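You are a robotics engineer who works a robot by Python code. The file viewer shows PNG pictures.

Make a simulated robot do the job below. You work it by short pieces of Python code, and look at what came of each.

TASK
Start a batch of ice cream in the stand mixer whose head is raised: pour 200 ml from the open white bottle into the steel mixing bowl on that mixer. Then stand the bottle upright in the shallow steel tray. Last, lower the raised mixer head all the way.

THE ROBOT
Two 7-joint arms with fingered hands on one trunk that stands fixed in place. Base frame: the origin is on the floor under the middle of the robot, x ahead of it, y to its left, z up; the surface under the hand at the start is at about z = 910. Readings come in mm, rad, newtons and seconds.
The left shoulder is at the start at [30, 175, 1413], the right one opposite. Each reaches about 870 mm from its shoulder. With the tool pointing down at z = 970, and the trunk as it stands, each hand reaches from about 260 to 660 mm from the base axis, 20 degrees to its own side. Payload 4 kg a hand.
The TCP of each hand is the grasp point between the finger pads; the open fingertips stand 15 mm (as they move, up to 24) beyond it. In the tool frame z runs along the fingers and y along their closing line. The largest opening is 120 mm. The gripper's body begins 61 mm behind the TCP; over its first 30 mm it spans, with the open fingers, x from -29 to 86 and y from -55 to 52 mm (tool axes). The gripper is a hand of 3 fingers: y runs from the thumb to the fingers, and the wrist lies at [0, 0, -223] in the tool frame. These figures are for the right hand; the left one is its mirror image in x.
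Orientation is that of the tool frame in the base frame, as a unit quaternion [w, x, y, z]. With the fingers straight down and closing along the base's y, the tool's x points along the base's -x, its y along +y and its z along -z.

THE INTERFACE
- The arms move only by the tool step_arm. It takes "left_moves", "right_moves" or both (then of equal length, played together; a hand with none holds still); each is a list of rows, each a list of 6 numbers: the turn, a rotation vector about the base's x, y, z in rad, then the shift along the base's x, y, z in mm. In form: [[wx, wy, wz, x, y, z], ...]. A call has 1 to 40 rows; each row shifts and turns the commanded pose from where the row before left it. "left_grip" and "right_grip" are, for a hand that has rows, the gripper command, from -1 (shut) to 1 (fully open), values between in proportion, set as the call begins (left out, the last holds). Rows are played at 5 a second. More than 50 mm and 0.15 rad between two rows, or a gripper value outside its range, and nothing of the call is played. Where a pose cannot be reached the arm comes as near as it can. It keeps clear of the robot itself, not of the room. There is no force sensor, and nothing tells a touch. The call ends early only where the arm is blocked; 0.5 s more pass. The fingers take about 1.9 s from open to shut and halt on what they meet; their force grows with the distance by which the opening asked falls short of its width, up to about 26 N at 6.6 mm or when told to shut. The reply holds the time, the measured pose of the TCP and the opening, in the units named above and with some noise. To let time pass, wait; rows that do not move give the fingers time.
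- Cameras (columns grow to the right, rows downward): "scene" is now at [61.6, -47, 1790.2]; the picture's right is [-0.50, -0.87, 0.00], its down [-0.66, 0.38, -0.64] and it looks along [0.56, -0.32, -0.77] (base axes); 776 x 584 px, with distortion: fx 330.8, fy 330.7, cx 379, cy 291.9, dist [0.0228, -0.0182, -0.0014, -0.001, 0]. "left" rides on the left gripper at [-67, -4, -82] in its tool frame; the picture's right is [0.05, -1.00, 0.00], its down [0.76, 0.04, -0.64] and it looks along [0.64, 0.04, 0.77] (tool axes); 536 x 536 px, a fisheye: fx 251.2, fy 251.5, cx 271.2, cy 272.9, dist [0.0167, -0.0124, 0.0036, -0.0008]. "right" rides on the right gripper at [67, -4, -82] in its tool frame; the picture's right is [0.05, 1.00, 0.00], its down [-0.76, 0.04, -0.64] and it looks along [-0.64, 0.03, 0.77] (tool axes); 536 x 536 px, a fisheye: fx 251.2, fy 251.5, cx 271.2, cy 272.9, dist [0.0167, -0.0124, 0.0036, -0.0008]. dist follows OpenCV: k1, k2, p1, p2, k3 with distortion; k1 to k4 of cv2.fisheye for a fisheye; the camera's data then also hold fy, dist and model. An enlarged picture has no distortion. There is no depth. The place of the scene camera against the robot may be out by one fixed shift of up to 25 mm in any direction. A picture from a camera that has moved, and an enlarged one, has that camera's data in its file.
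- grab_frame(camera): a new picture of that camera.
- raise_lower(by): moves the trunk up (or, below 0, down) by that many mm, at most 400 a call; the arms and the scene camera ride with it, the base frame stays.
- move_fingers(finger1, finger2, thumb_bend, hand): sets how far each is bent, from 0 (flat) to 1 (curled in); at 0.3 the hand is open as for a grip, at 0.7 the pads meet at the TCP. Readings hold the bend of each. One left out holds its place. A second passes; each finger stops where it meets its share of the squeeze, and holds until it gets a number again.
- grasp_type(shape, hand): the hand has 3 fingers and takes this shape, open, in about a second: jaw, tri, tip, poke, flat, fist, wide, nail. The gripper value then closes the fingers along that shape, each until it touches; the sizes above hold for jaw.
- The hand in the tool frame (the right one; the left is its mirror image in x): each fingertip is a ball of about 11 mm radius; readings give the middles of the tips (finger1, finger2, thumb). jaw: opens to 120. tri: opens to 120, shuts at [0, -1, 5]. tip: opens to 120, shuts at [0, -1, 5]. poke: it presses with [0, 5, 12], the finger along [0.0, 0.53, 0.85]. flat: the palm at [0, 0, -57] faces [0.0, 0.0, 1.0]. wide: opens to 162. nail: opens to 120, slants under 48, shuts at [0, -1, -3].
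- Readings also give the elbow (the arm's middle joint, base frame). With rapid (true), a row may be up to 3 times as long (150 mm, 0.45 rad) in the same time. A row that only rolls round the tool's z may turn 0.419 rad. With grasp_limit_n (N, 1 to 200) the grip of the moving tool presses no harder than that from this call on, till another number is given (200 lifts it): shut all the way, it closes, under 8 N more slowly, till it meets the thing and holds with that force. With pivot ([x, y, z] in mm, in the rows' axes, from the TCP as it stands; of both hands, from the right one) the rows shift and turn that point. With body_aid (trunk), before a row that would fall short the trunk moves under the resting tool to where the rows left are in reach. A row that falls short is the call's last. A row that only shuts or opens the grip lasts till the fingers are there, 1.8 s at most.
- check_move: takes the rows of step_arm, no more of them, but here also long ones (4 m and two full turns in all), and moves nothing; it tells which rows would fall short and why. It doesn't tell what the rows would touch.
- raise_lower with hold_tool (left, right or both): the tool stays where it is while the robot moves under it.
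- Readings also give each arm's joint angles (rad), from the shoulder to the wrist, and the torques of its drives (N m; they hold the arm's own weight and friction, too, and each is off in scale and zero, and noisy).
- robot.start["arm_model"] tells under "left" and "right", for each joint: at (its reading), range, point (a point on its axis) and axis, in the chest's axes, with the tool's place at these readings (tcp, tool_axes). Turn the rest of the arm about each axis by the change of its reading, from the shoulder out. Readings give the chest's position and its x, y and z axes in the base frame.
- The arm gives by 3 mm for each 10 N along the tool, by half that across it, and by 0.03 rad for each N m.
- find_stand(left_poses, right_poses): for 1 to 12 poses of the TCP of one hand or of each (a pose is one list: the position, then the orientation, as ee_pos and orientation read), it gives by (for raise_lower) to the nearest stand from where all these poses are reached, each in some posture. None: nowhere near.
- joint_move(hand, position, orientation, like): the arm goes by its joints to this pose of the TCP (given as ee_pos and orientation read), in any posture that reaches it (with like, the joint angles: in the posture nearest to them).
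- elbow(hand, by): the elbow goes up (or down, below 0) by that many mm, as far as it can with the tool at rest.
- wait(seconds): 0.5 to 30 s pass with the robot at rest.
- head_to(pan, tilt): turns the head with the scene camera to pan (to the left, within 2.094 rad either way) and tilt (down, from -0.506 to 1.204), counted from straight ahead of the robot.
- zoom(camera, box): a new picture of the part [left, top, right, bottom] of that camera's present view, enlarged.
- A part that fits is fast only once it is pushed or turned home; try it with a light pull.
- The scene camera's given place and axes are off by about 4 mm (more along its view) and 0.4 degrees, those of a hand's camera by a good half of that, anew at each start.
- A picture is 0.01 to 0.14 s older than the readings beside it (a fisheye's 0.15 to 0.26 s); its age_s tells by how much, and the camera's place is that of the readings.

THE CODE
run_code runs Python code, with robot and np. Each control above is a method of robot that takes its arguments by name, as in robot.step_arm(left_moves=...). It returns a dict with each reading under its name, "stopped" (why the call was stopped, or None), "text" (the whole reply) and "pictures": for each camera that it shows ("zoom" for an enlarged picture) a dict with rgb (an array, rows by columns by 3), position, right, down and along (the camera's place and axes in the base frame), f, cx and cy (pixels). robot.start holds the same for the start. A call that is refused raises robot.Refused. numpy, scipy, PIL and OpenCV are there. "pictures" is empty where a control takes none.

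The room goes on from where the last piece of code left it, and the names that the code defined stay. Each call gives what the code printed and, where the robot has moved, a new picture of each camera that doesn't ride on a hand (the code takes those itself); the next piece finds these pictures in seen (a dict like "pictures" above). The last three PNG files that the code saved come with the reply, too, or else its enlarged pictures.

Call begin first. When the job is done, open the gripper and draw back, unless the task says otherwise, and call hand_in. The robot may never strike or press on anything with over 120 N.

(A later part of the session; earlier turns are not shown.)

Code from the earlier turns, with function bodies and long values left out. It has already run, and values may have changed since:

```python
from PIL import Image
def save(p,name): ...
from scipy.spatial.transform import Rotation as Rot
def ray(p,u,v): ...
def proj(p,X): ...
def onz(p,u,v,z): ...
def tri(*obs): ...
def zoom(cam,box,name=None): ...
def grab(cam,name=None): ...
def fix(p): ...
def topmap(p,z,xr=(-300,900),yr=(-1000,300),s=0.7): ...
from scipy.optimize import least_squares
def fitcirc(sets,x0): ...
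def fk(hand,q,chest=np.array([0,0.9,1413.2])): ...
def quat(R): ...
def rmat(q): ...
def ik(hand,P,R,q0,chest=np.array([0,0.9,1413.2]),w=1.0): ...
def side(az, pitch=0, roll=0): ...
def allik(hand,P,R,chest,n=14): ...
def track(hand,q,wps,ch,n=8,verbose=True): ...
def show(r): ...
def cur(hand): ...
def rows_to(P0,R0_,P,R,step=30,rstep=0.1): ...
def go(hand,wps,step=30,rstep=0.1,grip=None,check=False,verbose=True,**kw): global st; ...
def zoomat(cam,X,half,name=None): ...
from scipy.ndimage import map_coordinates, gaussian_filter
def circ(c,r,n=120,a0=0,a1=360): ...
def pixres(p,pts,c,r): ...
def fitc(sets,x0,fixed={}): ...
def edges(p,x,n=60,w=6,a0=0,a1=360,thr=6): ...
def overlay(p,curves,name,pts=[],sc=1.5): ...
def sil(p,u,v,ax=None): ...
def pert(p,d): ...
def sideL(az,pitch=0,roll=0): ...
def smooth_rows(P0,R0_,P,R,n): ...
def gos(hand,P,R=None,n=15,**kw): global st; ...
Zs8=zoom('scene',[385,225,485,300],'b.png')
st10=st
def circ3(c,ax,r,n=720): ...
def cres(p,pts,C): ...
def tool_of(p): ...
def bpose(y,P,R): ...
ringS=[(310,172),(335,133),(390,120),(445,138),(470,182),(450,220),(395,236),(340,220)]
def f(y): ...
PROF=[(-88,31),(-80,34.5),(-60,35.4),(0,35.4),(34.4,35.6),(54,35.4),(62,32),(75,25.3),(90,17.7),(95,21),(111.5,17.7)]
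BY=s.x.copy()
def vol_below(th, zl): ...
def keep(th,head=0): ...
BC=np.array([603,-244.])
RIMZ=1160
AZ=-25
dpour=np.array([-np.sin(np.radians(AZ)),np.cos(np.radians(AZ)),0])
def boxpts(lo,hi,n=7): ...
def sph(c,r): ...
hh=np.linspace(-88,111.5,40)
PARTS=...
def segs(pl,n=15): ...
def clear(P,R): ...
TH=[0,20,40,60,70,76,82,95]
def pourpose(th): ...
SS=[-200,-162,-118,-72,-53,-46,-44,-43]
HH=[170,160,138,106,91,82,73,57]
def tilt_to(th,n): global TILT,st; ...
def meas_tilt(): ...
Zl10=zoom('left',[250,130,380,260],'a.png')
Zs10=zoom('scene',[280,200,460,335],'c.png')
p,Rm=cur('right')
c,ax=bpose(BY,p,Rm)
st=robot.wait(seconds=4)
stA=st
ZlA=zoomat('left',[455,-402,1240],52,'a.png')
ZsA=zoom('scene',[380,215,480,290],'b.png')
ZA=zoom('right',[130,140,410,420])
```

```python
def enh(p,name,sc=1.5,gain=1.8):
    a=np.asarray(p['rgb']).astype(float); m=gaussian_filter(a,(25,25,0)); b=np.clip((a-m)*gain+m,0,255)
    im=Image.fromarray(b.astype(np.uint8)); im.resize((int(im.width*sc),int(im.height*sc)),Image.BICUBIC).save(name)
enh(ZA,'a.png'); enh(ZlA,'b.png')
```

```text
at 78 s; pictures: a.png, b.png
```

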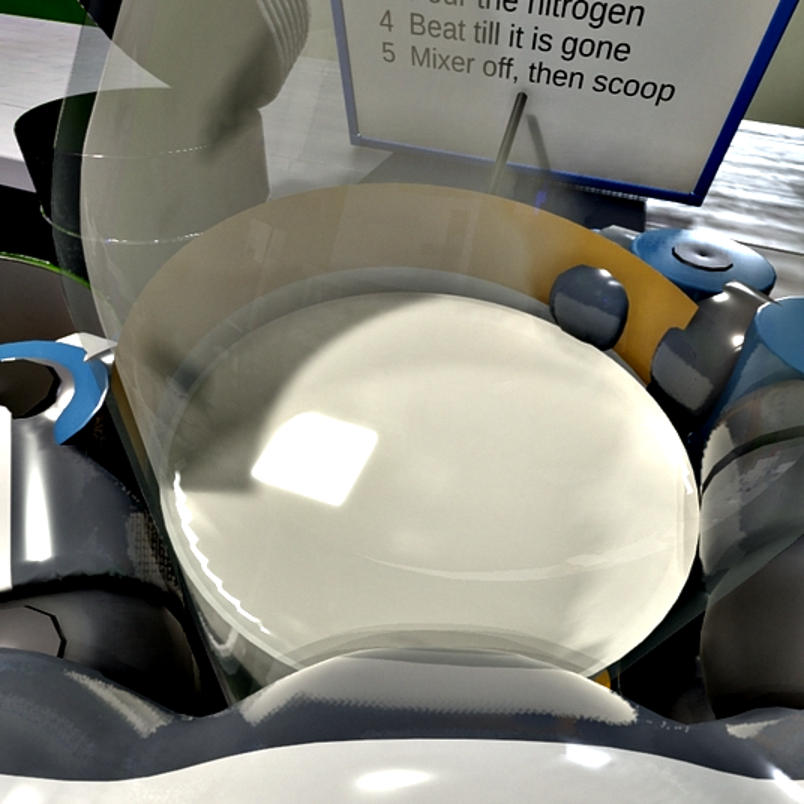

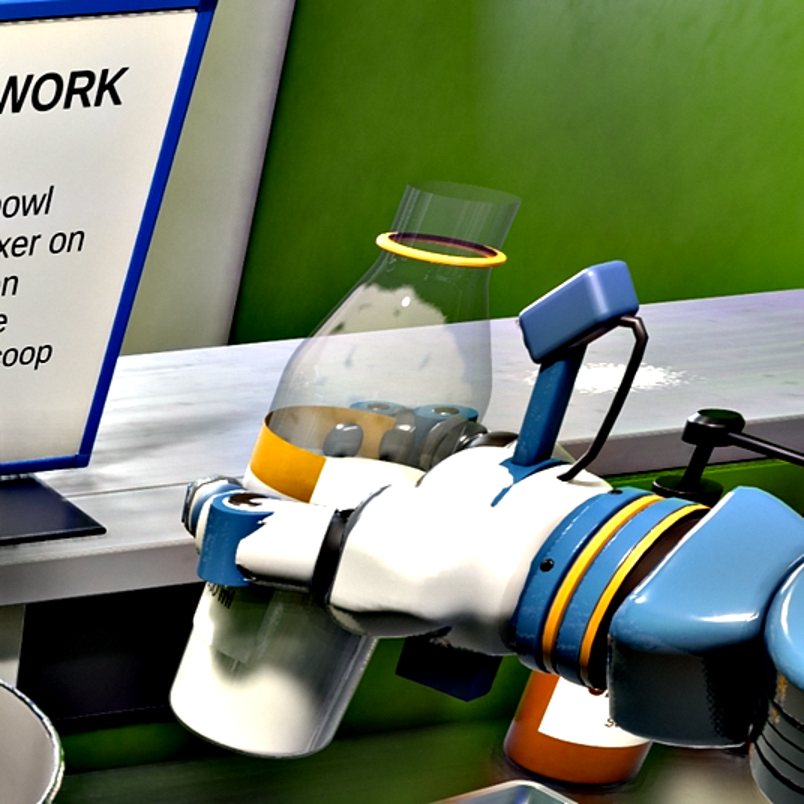

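```python
def liqcurve(c,ax,h,r=34.7,n=720):
    C=circ3(c+ax*h,ax,r,n); z0=(c+ax*h)[2]; return C+ax*((z0-C[:,2])/ax[2])[:,None]
D=lambda l:np.array(l,float)/1.5-.33
labA=D([(115,352),(140,290),(190,243),(270,200),(380,182),(480,192),(570,220),(640,258),(695,305)])
liqA=D([(168,470),(185,405),(235,345),(300,308),(400,292),(480,300),(550,322),(630,375),(680,440),(698,520),(680,600),(620,660),(200,580),(260,645)])
ringLA=D([(376,240),(400,232),(440,234),(480,243),(507,259),(480,267),(440,264),(400,253)])
botLA=D([(172,708),(200,737),(250,754),(295,757),(325,748)])
ringSA=[(342,225),(362,189),(410,176),(465,192),(498,240),(480,280),(430,296),(370,276)]
p_,R_=np.array(stA['right_ee_pos']),rmat(stA['right_orientation'])
LOFF=BY[6:9].copy()
def f(y):
    c,ax=bpose(y,p_,R_)
    r=[cres(ZA,labA,circ3(c+ax*34.4,ax,35.6))]
    r.append(cres(ZA,liqA,liqcurve(c,ax,y[5])))
    pl=pert(ZlA,np.r_[y[6:9],0,0,0]); 
    r.append(cres(pl,ringLA,circ3(c+ax*95,ax,21)))
    r.append(cres(pl,botLA,circ3(c+ax*BY[9],ax,33))*.5)
    r.append((y[6:9]-LOFF)/1.5)
    return np.concatenate(r)
s=least_squares(f,np.r_[0,0,-24,0,-.15,17,LOFF],loss='soft_l1');print(s.x,s.fun.round(1))
c,ax=bpose(s.x,p_,R_)
overlay(pert(ZlA,np.r_[s.x[6:9],0,0,0]),[circ3(c+ax*h,ax,r,80) for h,r in PROF],'a.png')
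overlay(ZA,[circ3(c+ax*34.4,ax,35.6,150),liqcurve(c,ax,s.x[5],n=150)],'b.png')
c0,ax0=bpose(BY,np.array(st10['right_ee_pos']),rmat(st10['right_orientation']))
print('scene ring resid before',np.mean(ringS,0),proj(fix(Zs8),c0+ax0*95),'now',np.mean(ringSA,0),proj(fix(ZsA),c+ax*95), ZsA['f'])
```

```text
[ -4.218   1.135 -25.631   0.068  -0.123  17.546  -2.034  -3.417   1.501] [ 3.2  3.6  0.4  0.6 -0.  -0.7 -0.5 -0.4 -1.2 -4.1 -2.5 -0.4  1.4  0.5  0.3  0.7 -0.2 -0.4 -1.3  2.   1.1 -3.3 -0.3  0.2  0.9  2.   1.6  0.   1.5
  2.2  0.8 -0.1 -0.1 -0.4 -0.1  1.3  0.8  0.   0.3]
scene ring resid before [391.875 177.625] [[398.31  152.198]] now [419.625 234.25 ] [[426.859 209.381]] 2568.0
at 78 s; pictures: a.png, b.png
```

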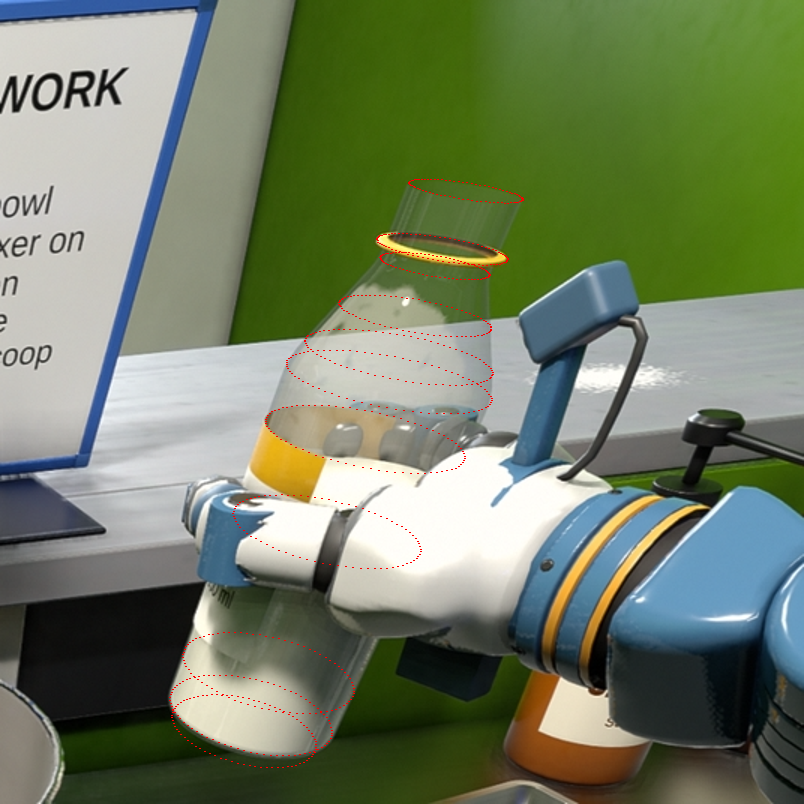

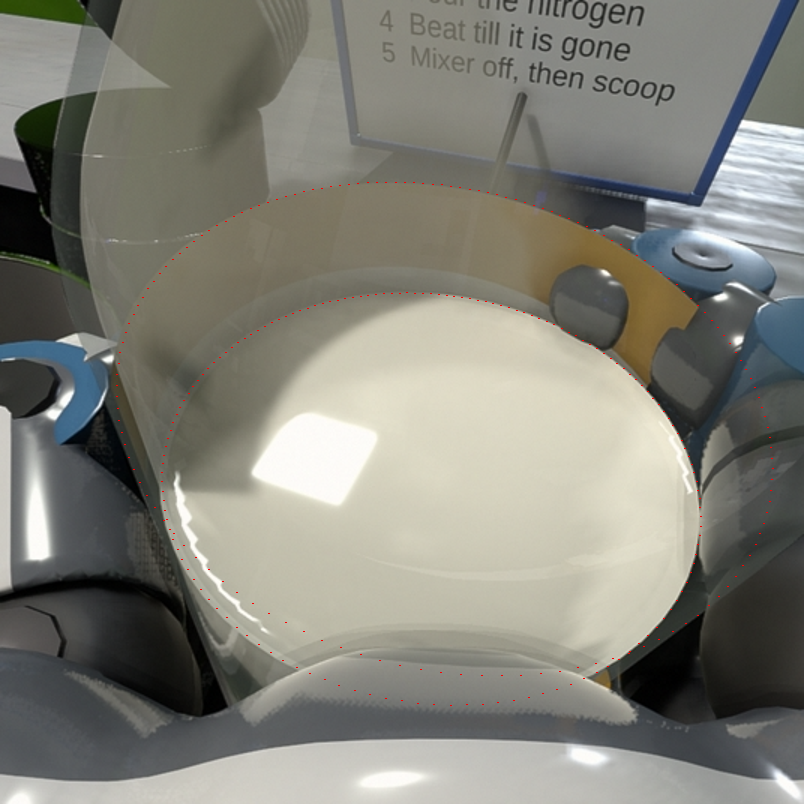

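```python
BY2=np.r_[s.x[:6]]
cb,axb=bpose(BY2,np.zeros(3),np.eye(3))
LIP=cb+axb*111.5+np.array([1.2,-17.4,0]); print(LIP)
PARTS['bottle']=np.vstack([circ3(cb+axb*h,axb,np.interp(h,[p[0] for p in PROF],[p[1] for p in PROF]),30) for h in hh])
PARTS['box']=boxpts([-55,-25,-135],[-30,25,-80])
def roll_for(th):
    return th+3.9*min(1,th/40)
def pourpose(th):
    R=side(AZ,0,roll_for(th)); lip=np.r_[BC,RIMZ]+dpour*np.interp(th,TH,SS)+[0,0,np.interp(th,TH,HH)]
    return lip-R@LIP,R
for th in [0,20,40,50,60,70,76,82,88,92]:
    P,R=pourpose(th); print(th,round(np.degrees(np.arccos((R@axb)[2])),2),P.round(),clear(P,R))
```

```text
[107.39  -8.74 -39.26]
0 8.03 [ 550. -450. 1223.] {'bowl': (51, 'palm'), 'hand': (87, 'palm'), 'beat': (118, 'palm'), 'col': (92, 'thumb')}
20 19.33 [ 550. -451. 1224.] {'bowl': (37, 'thumb'), 'hand': (97, 'palm'), 'beat': (102, 'cam'), 'col': (94, 'thumb')}
40 40.51 [ 555. -441. 1227.] {'bowl': (29, 'thumb'), 'hand': (85, 'palm'), 'beat': (69, 'bottle'), 'col': (93, 'thumb')}
50 50.36 [ 560. -430. 1226.] {'bowl': (25, 'thumb'), 'hand': (72, 'palm'), 'beat': (58, 'bottle'), 'col': (89, 'thumb')}
60 60.25 [ 566. -417. 1227.] {'bowl': (17, 'thumb'), 'hand': (59, 'palm'), 'beat': (46, 'bottle'), 'col': (84, 'bottle')}
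70 70.16 [ 572. -404. 1230.] {'bowl': (12, 'thumb'), 'hand': (51, 'palm'), 'beat': (43, 'bottle'), 'col': (76, 'fingers')}
76 76.11 [ 574. -399. 1232.] {'bowl': (13, 'thumb'), 'hand': (49, 'palm'), 'beat': (46, 'cam'), 'col': (72, 'fingers')}
82 82.06 [ 574. -398. 1234.] {'bowl': (18, 'thumb'), 'hand': (51, 'palm'), 'beat': (47, 'cam'), 'col': (70, 'fingers')}
88 88.02 [ 575. -397. 1238.] {'bowl': (22, 'palm'), 'hand': (55, 'palm'), 'beat': (50, 'cam'), 'col': (68, 'fingers')}
92 91.99 [ 576. -396. 1240.] {'bowl': (24, 'palm'), 'hand': (54, 'cam'), 'beat': (51, 'cam'), 'col': (66, 'fingers')}
at 78 s; pictures: none, as the robot has not moved
```

```python
HH=[170,160,140,110,95,86,75,58]
gos('right',*pourpose(0),n=12); TILT=0
tilt_to(62,30); tilt_to(74,18)
st=robot.wait(seconds=1.5)
def look(tag=''):
    global st
    Zl=zoom('left',[240,125,390,275]); Rr=grab('right'); Zs=zoom('scene',[280,200,460,335])
    p,Rm=cur('right'); c,ax=bpose(BY2,p,Rm)
    overlay(pert(Zl,np.r_[LOFF,0,0,0]),[circ3(c+ax*95,ax,21,30)],'a.png',sc=1.3)
    overlay(Rr,[circ3(c+ax*34.4,ax,35.6,60)],'b.png',sc=1.2)
    save(Zs,'c.png'); return Zl,Rr,Zs
K1=look()
```

```text
right [ 550.1 -449.4 1221.4] err [-0.3  0.4 -1.2] [-0.005 -0.002 -0.004] w 50.2 q [1.276, 1.168, 0.791, 1.977, -0.487, -1.257, 0.686] elb [147.2, -489.5, 1413.5] t 80.9
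tilt 62 meas 62.1 err [-0.8  0.7 -0.4] w 49.9 q [0.946, 1.014, 0.483, 1.997, -0.302, -1.426, -0.234] t 87.0
tilt 74 meas 74.21 err [-0.5 -0.1 -0.7] w 49.8 q [0.864, 0.995, 0.428, 2.004, -0.251, -1.456, -0.41] t 90.7
at 92 s; pictures: scene, a.png, b.png, c.png
```

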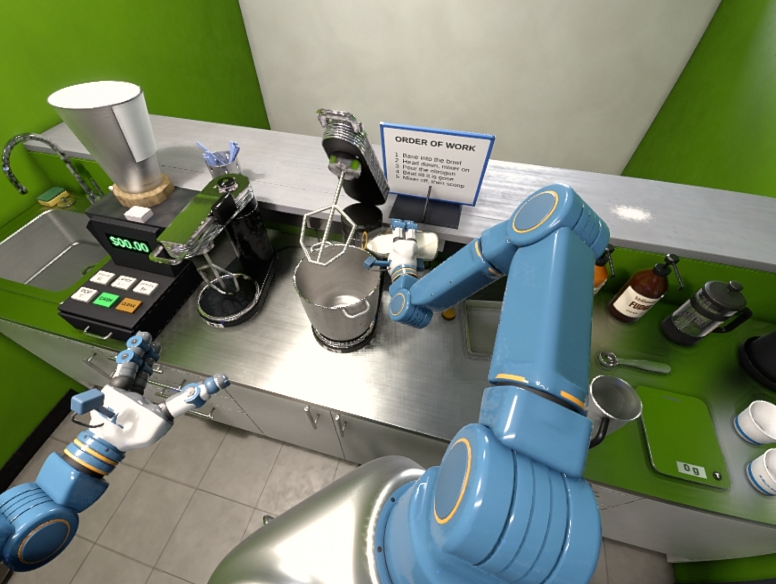

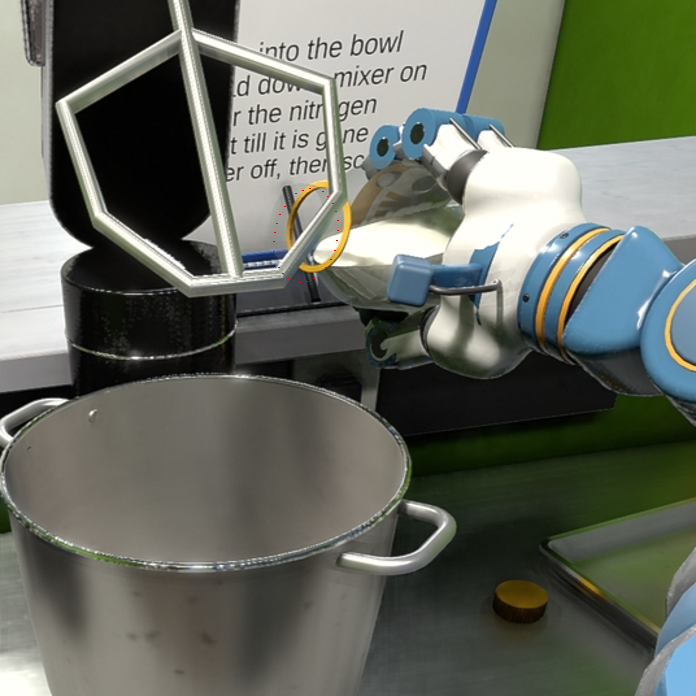

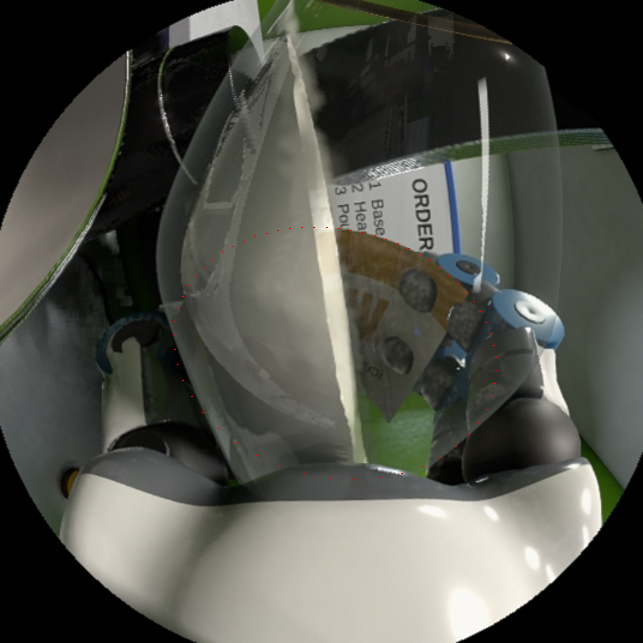

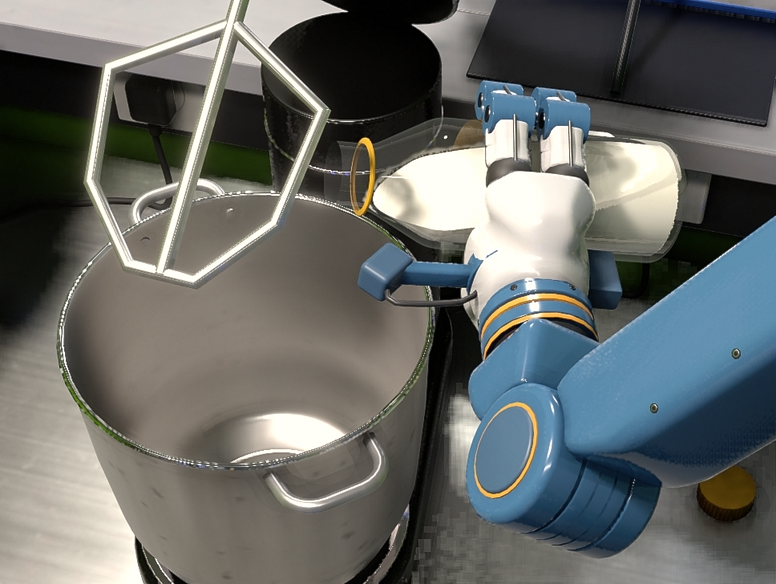

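```python
tilt_to(78,10)
Za=zoom('left',[250,140,370,260],'a.png')
tilt_to(80,6)
Zb_=zoom('left',[250,140,370,260],'b.png')
Zc=zoom('scene',[280,200,460,335],'c.png')
```

```text
tilt 78 meas 78.08 err [-0.7  1.7 -0.5] w 49.8 q [0.838, 0.988, 0.408, 2.004, -0.232, -1.461, -0.468] t 94.6
tilt 80 meas 80.23 err [-1.1  0.7 -0.1] w 49.8 q [0.829, 0.986, 0.396, 2.004, -0.232, -1.466, -0.492] t 96.5
at 97 s; pictures: scene, a.png, b.png, c.png
```

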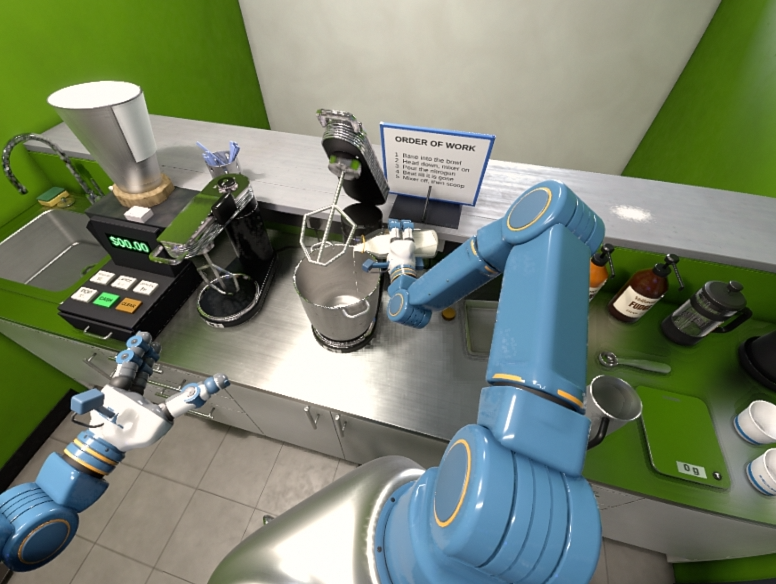

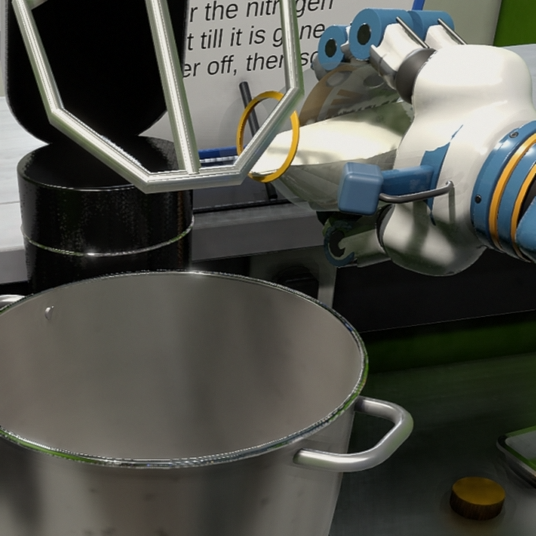

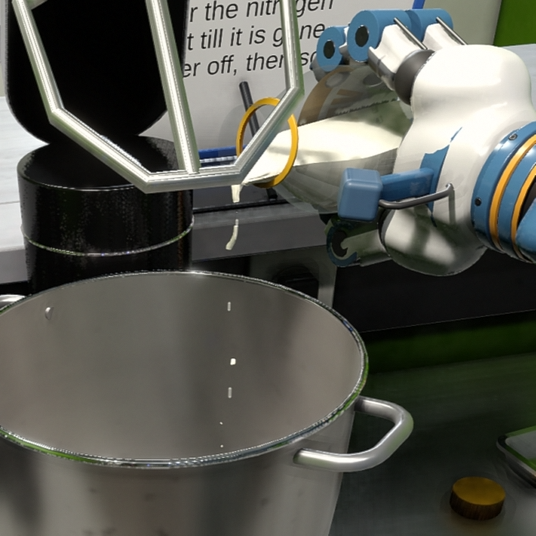

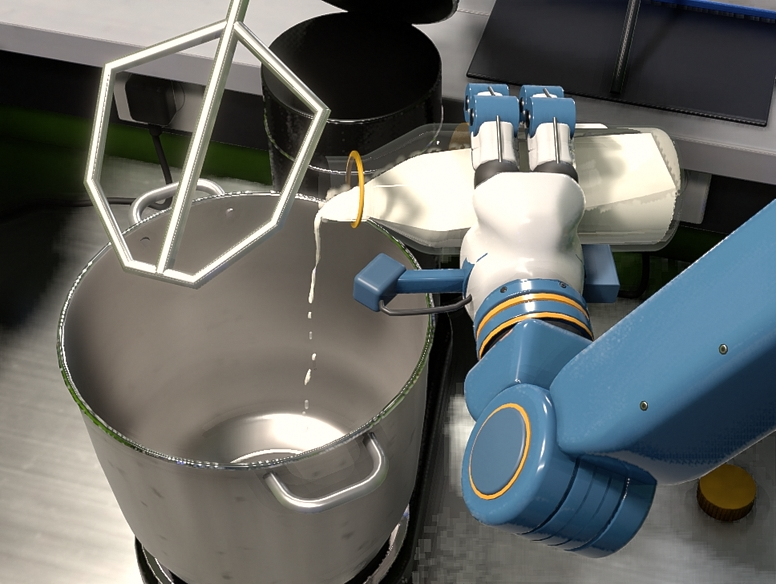

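```python
tilt_to(84,15)
ims=[]
for i in range(6):
    z=zoom('scene',[320,220,400,320]); ims.append(np.asarray(z['rgb'])); print(st['clock'],meas_tilt(),st['right_gripper_width'])
    st=robot.wait(seconds=2)
def montage(ims,name,cols=3,sc=0.6):
    h,w=ims[0].shape[:2]; rows=(len(ims)+cols-1)//cols; M=np.zeros((rows*h,cols*w,3),np.uint8)
    for i,a in enumerate(ims): M[i//cols*h:(i//cols+1)*h,i%cols*w:(i%cols+1)*w]=a
    im=Image.fromarray(M); im.resize((int(im.width*sc),int(im.height*sc)),Image.LANCZOS).save(name)
montage(ims,'a.png'); RB84=grab('right','b.png'); Zs84=zoom('scene',[330,205,460,303],'c.png')
```

```text
tilt 84 meas 84.01 err [ 0.  -0.6 -0.7] w 49.8 q [0.808, 0.977, 0.374, 2.005, -0.222, -1.47, -0.546] t 104.5
104.5 84.01 49.8
106.9 84.01 49.8
109.3 84.01 49.8
111.6 84.01 49.8
114.0 84.01 49.8
116.3 84.01 49.8
at 120 s; pictures: scene, a.png, b.png, c.png
```

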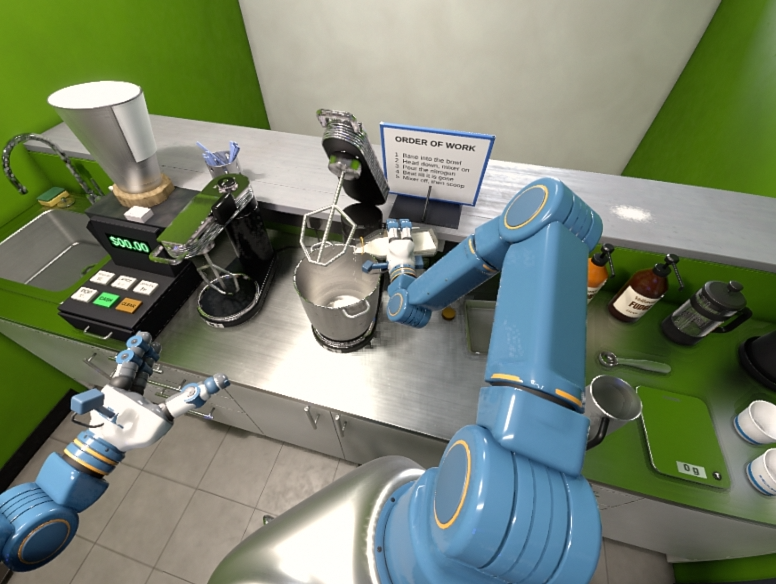

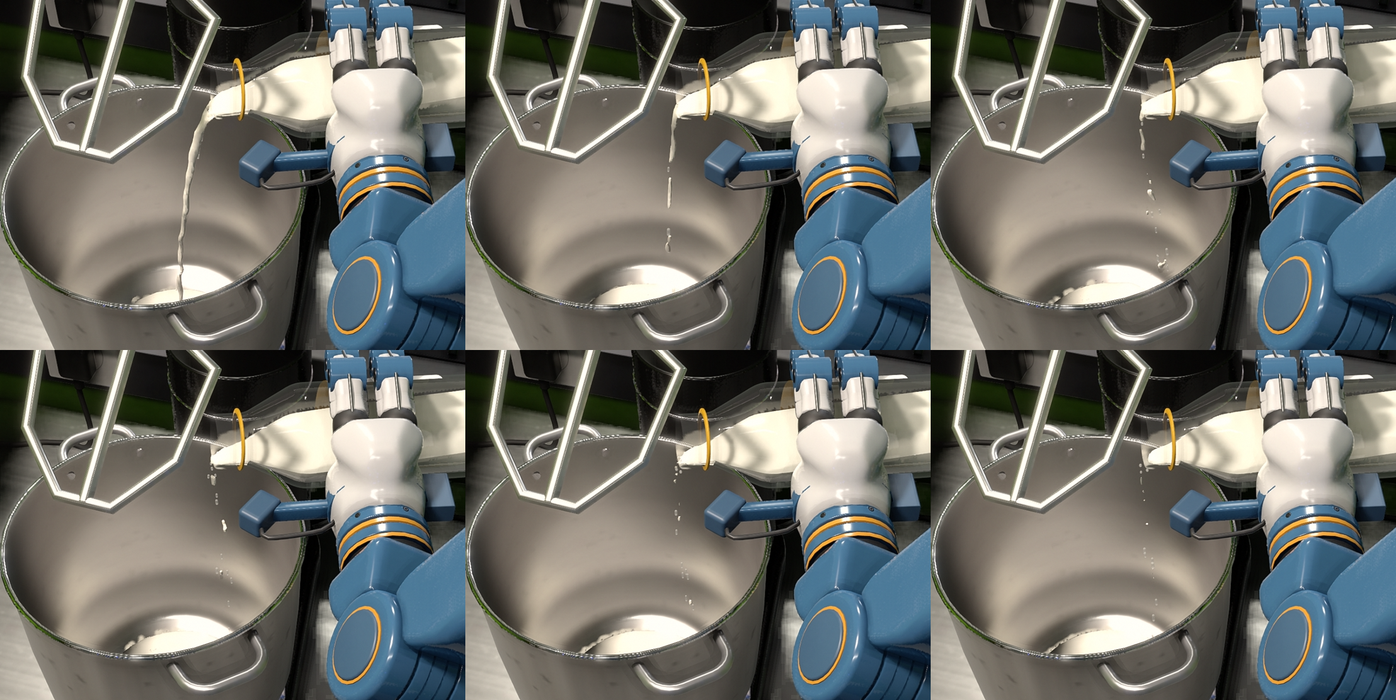

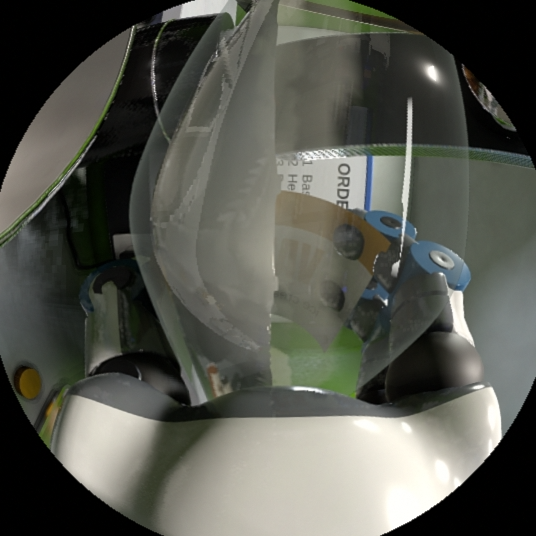

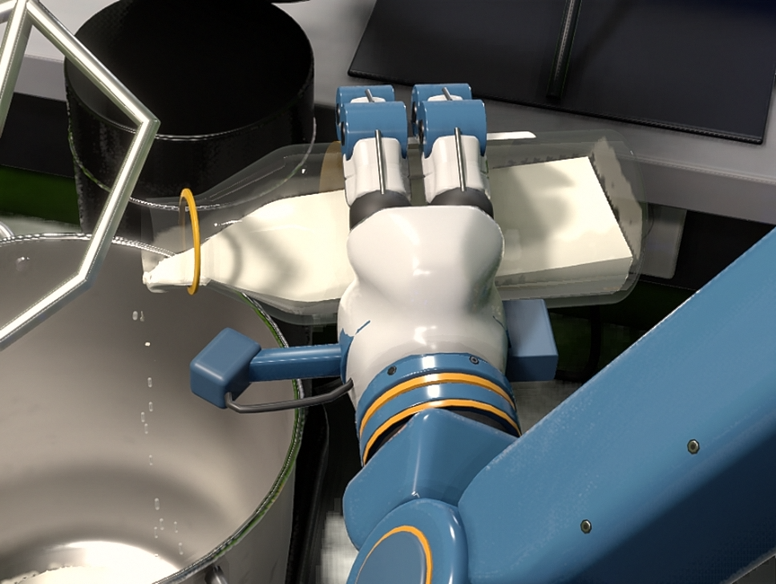

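```python
T_back=st['clock']
tilt_to(74,10); st=robot.wait(seconds=2); Zd=zoom('scene',[330,205,460,303],'c.png')
tilt_to(0,35)
# true upright pose for measuring
Rup=side(AZ); rv=np.cross(Rup@axb,[0,0,1.]); Rup=Rot.from_rotvec(rv/np.linalg.norm(rv)*np.arcsin(np.linalg.norm(rv))).as_matrix()@Rup
gos('right',[470,-410,1230],Rup,n=14)
st=robot.wait(seconds=5); print(st['right_gripper_width'],meas_tilt())
stB=st
ZlB=zoomat('left',[455,-402,1230],52); enh(ZlB,'a.png',gain=1.4)
ZB=zoom('right',[130,140,410,420]); enh(ZB,'b.png',gain=1.5)
```

```text
tilt 74 meas 74.28 err [-1.1  0.4 -1.6] w 49.8 q [0.855, 0.997, 0.417, 2.002, -0.248, -1.461, -0.405] t 124.6
tilt 0 meas 8.03 err [-1.9  1.4 -0.9] w 49.6 q [1.272, 1.169, 0.78, 1.974, -0.492, -1.262, 0.696] t 134.0
right [ 468.3 -408.4 1229.3] err [-1.7  1.6 -0.7] [-0.001 -0.004  0.002] w 49.6 q [1.377, 1.04, 0.778, 2.337, -0.387, -1.398, 0.564] elb [114.6, -498.4, 1451.0] t 137.0
49.6 0.24
at 142 s; pictures: scene, c.png, a.png, b.png
```

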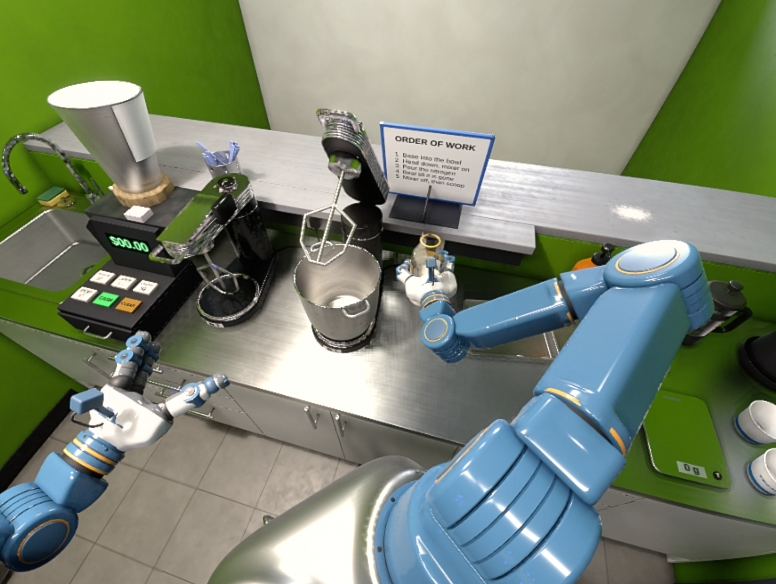

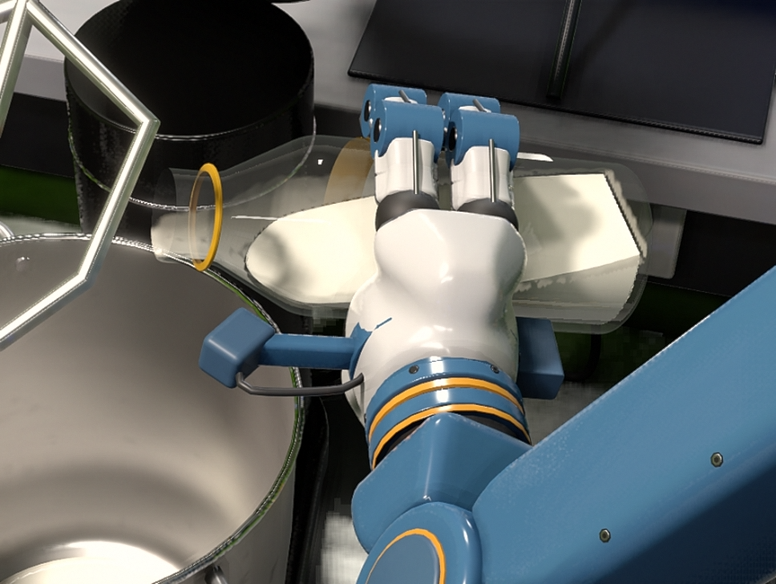

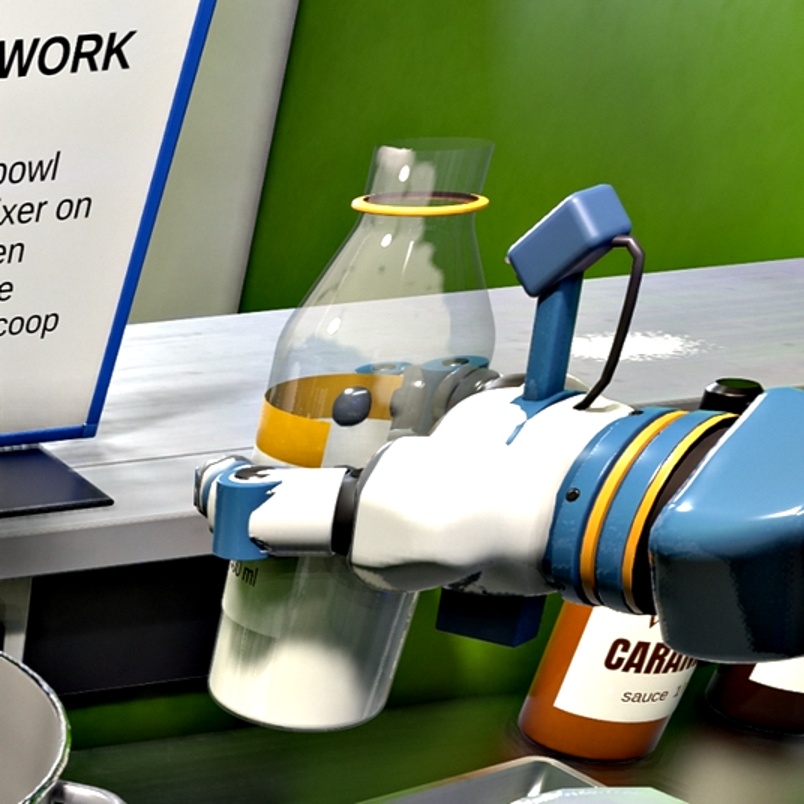

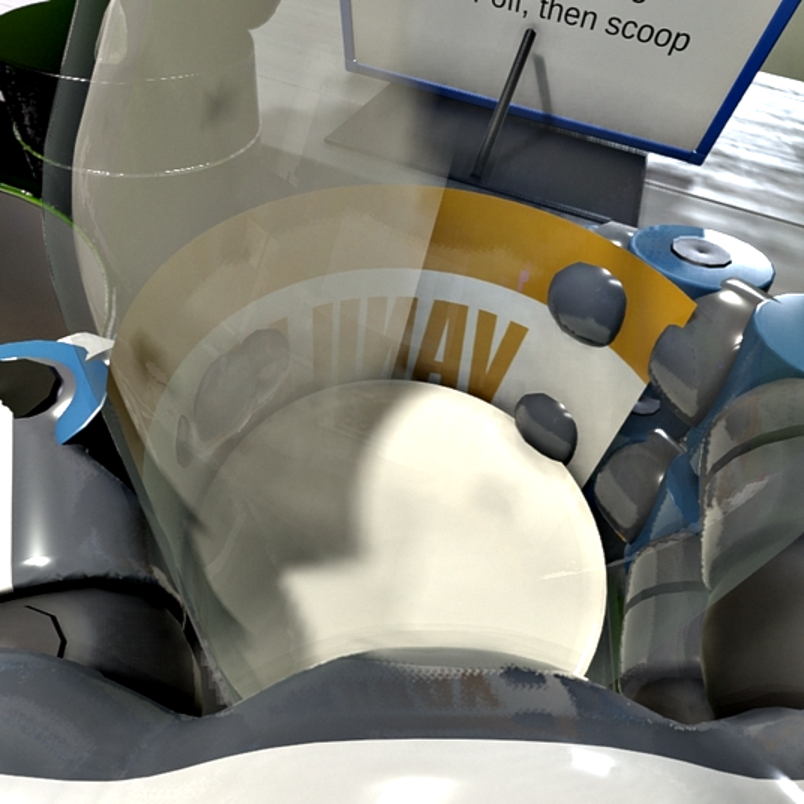

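```python
labB=D([(113,350),(140,290),(190,243),(270,202),(380,184),(480,193),(570,220),(640,258),(695,304)])
liqB=D([(210,490),(250,432),(310,394),(390,380),(450,386),(500,407),(575,475),(600,530),(607,590),(598,645)])
def level(Z,stt,lab,liq,name,h0):
    p_,R_=np.array(stt['right_ee_pos']),rmat(stt['right_orientation'])
    # use camera-consistent tool pose (same relation as at the reference picture)
    Rc=np.stack([Z['right'],Z['down'],Z['along']],1); R_=Rc@CR.T; p_=np.array(Z['position'])-R_@CP
    def f(y):
        c,ax=bpose(y,p_,R_)
        return np.concatenate([cres(Z,lab,circ3(c+ax*34.4,ax,35.6)),cres(Z,liq,liqcurve(c,ax,y[5])),(y[:5]-BY2[:5])/np.array([1,.5,.5,.005,.005])])
    s=least_squares(f,np.r_[BY2[:5],h0],loss='soft_l1'); c,ax=bpose(s.x,p_,R_)
    overlay(Z,[circ3(c+ax*34.4,ax,35.6,150),liqcurve(c,ax,s.x[5],n=150)],name)
    print(s.x,s.fun.round(1)); return s.x
pA,RA_=np.array(stA['right_ee_pos']),rmat(stA['right_orientation'])
CR=RA_.T@np.stack([ZA['right'],ZA['down'],ZA['along']],1); CP=RA_.T@(ZA['position']-pA)
yA=level(ZA,stA,labA,liqA,'a.png',17)
yB=level(ZB,stB,labB,liqB,'b.png',-12)
print('poured',(17.7-yB[5])*np.pi*34.7**2/1000)
```

```text
[ -4.186   1.101 -25.658   0.073  -0.122  17.494] [ 3.5  3.6  0.1  0.4 -0.1 -0.6 -0.3 -0.1 -0.9 -3.9 -2.3 -0.3  1.5  0.6  0.4  0.7 -0.2 -0.6 -1.6  1.8  0.9 -3.1 -0.1  0.  -0.1 -0.1  0.9  0.2]
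[ -4.076   0.936 -26.54    0.06   -0.122  -9.597] [ 0.6  1.6 -0.   0.1 -0.4 -0.5  0.1  0.  -0.5 -1.5 -0.5 -0.5 -1.2  0.7  0.7  1.4  0.6 -0.4 -0.1  0.1 -0.4 -1.8 -1.6  0.2]
poured 103.25673714240786
at 142 s; pictures: a.png, b.png
```

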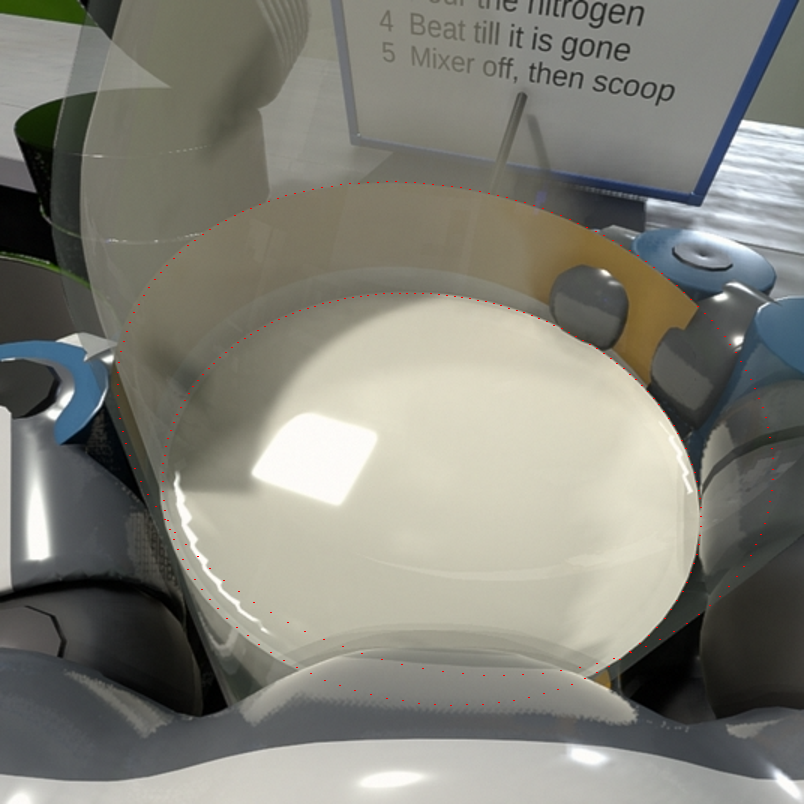

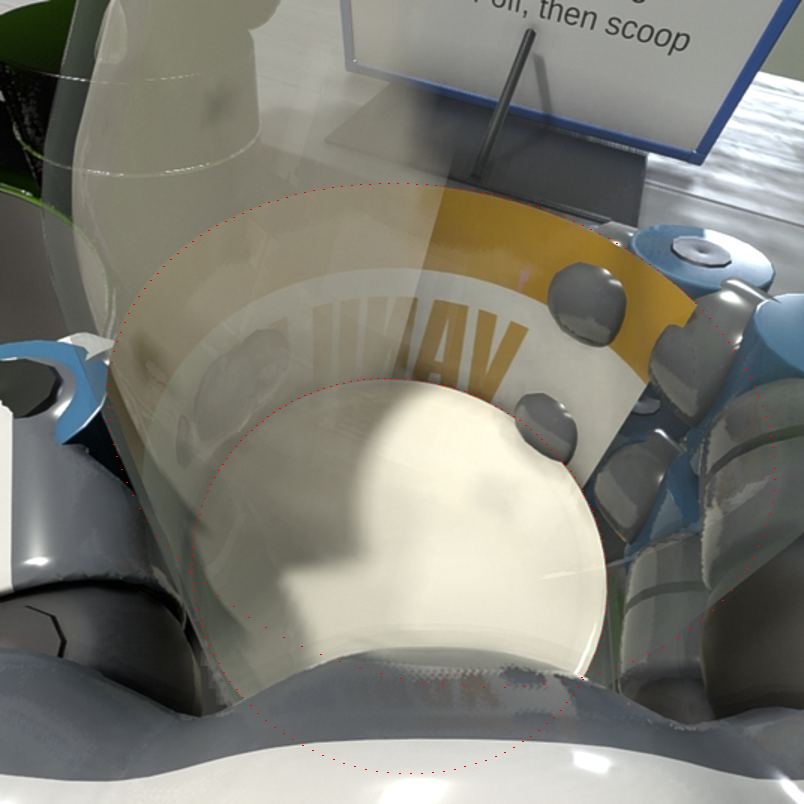

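```python
TH=[0,20,40,60,70,76,82,88,95]
SS=[-200,-162,-118,-72,-53,-45,-38,-32,-30]
HH=[170,160,140,110,95,87,79,70,62]
for th in [70,76,82,85,88,90]:
    P,R=pourpose(th); print(th,P.round(),clear(P,R))
gos('right',*pourpose(0),n=14); TILT=0
tilt_to(70,32); tilt_to(83,18)
st=robot.wait(seconds=1)
tilt_to(88.2,20)
ims=[]
for i in range(6):
    z=zoom('scene',[320,220,400,320]); ims.append(np.asarray(z['rgb'])); print(st['clock'],meas_tilt(),st['right_gripper_width'])
    st=robot.wait(seconds=2)
montage(ims,'a.png'); RB88=grab('right','b.png')
print(st['clock'])
tilt_to(76,10); st=robot.wait(seconds=2); Zd=zoom('scene',[300,205,460,345],'c.png')
```

```text
70 [ 572. -404. 1234.] {'bowl': (14, 'thumb'), 'hand': (53, 'palm'), 'beat': (40, 'bottle'), 'col': (76, 'fingers')}
76 [ 574. -399. 1237.] {'bowl': (15, 'thumb'), 'hand': (51, 'palm'), 'beat': (42, 'cam'), 'col': (71, 'fingers')}
82 [ 577. -393. 1240.] {'bowl': (15, 'thumb'), 'hand': (50, 'palm'), 'beat': (39, 'cam'), 'col': (68, 'fingers')}
85 [ 578. -390. 1241.] {'bowl': (16, 'thumb'), 'hand': (49, 'palm'), 'beat': (39, 'cam'), 'col': (66, 'fingers')}
88 [ 580. -387. 1242.] {'bowl': (16, 'thumb'), 'hand': (48, 'palm'), 'beat': (39, 'cam'), 'col': (64, 'fingers')}
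90 [ 580. -386. 1244.] {'bowl': (18, 'thumb'), 'hand': (49, 'palm'), 'beat': (40, 'cam'), 'col': (63, 'fingers')}
right [ 550.7 -449.6 1221.8] err [ 0.3  0.2 -0.8] [-0.005 -0.002 -0.001] w 49.6 q [1.276, 1.164, 0.789, 1.979, -0.487, -1.26, 0.688] elb [148.1, -488.7, 1413.6] t 145.0
tilt 70 meas 70.24 err [-3.2 -0.5 -2.2] w 49.1 q [0.888, 1.004, 0.443, 2.002, -0.265, -1.449, -0.353] t 151.5
tilt 83 meas 83.09 err [-1.9 -1.2 -1.4] w 49.1 q [0.803, 0.981, 0.384, 2.007, -0.209, -1.473, -0.539] t 155.2
tilt 88.2 meas 88.25 err [-0.9 -1.2 -0.4] w 49.1 q [0.764, 0.974, 0.36, 2.007, -0.185, -1.482, -0.616] t 160.4
160.4 88.25 49.1
162.7 88.25 49.1
165.0 88.26 49.1
167.4 88.26 49.1
169.7 88.26 49.1
172.0 88.26 49.1
174.4
tilt 76 meas 76.37 err [-1.5  1.  -2.4] w 49.1 q [0.848, 0.993, 0.421, 2.004, -0.239, -1.463, -0.447] t 178.3
at 180 s; pictures: scene, a.png, b.png, c.png
```

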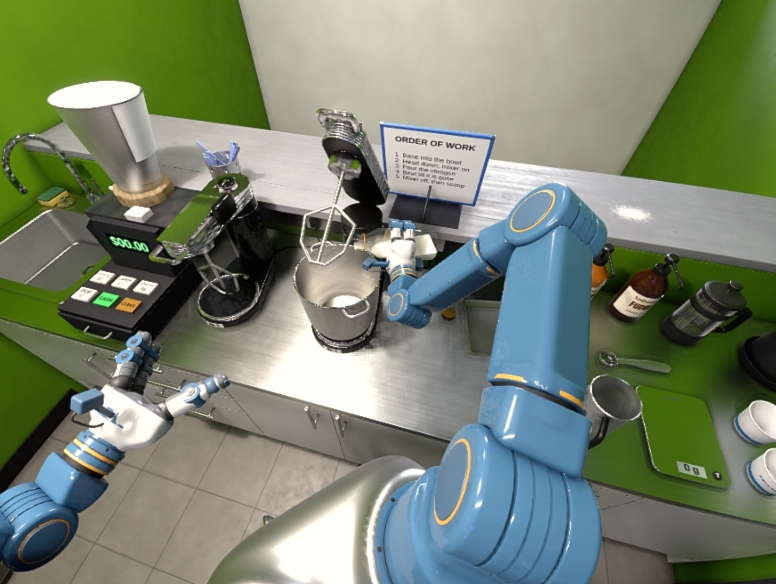

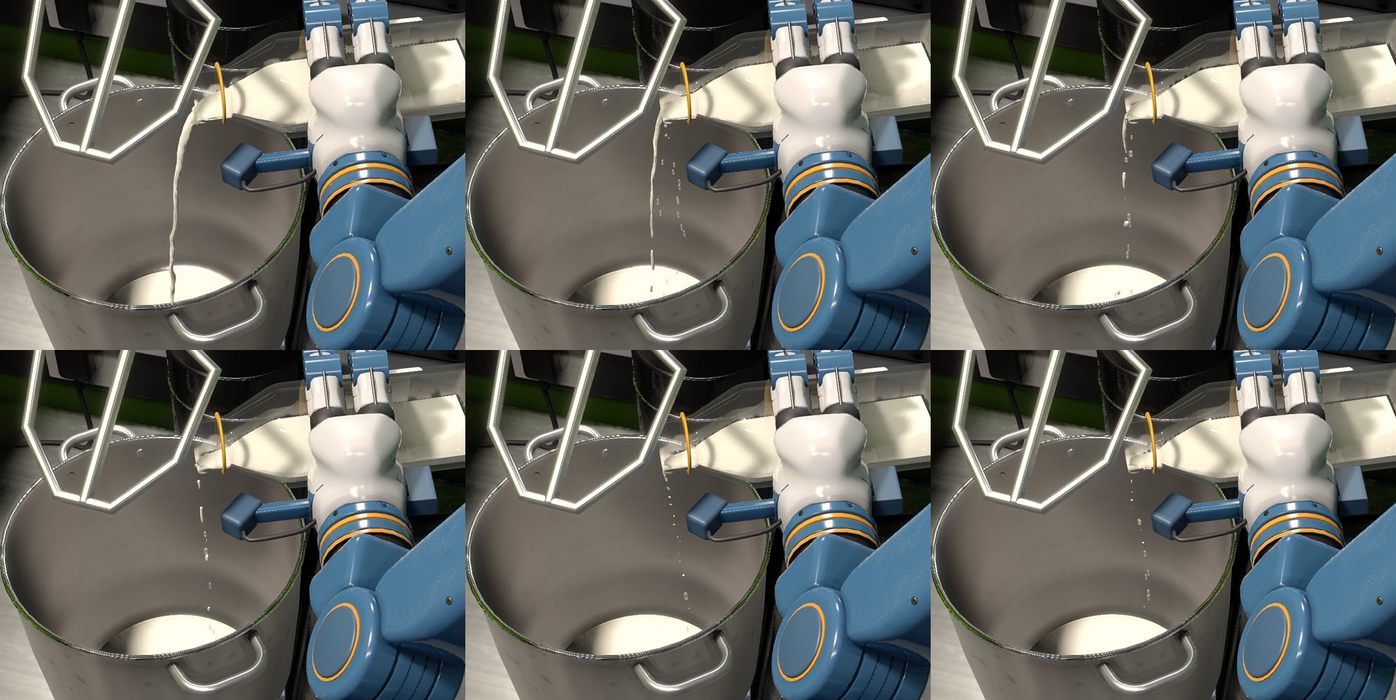

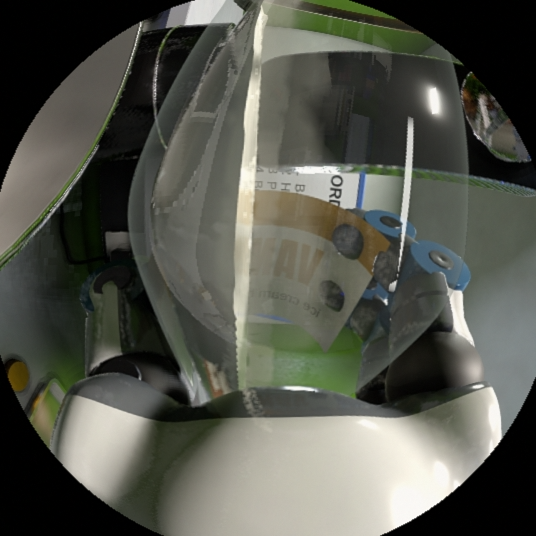

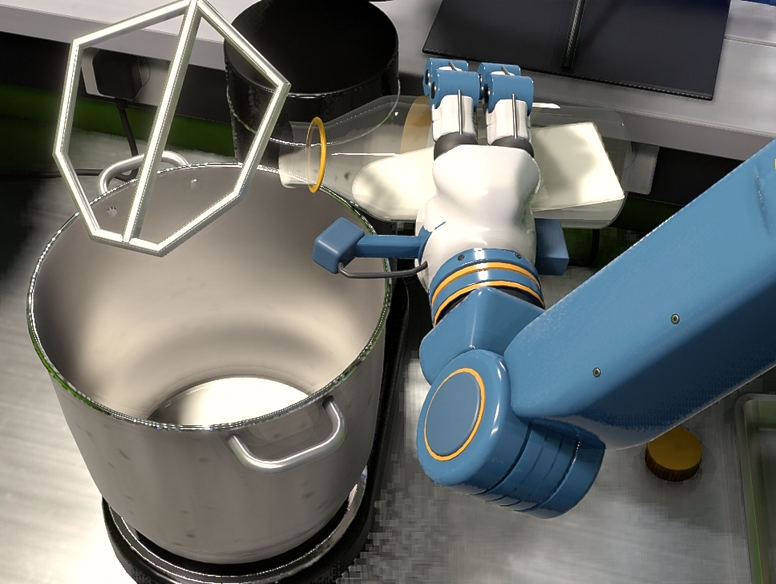

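```python
tilt_to(0,35)
gos('right',[470,-410,1230],Rup,n=14)
st=robot.wait(seconds=6); print(st['right_gripper_width'],meas_tilt())
stC=st
ZlC=zoomat('left',[455,-402,1230],52); enh(ZlC,'a.png',gain=1.4)
ZC=zoom('right',[130,140,410,420]); enh(ZC,'b.png',gain=1.7)
```

```text
tilt 0 meas 7.94 err [ 0.3 -0.5 -2. ] w 48.9 q [1.278, 1.173, 0.791, 1.972, -0.489, -1.257, 0.681] t 187.5
right [ 468.6 -410.6 1230.2] err [-1.4 -0.6  0.2] [-0.004  0.002 -0.005] w 48.9 q [1.368, 1.038, 0.768, 2.33, -0.386, -1.4, 0.567] elb [115.3, -496.4, 1454.6] t 190.5
48.9 0.27
at 197 s; pictures: scene, a.png, b.png
```

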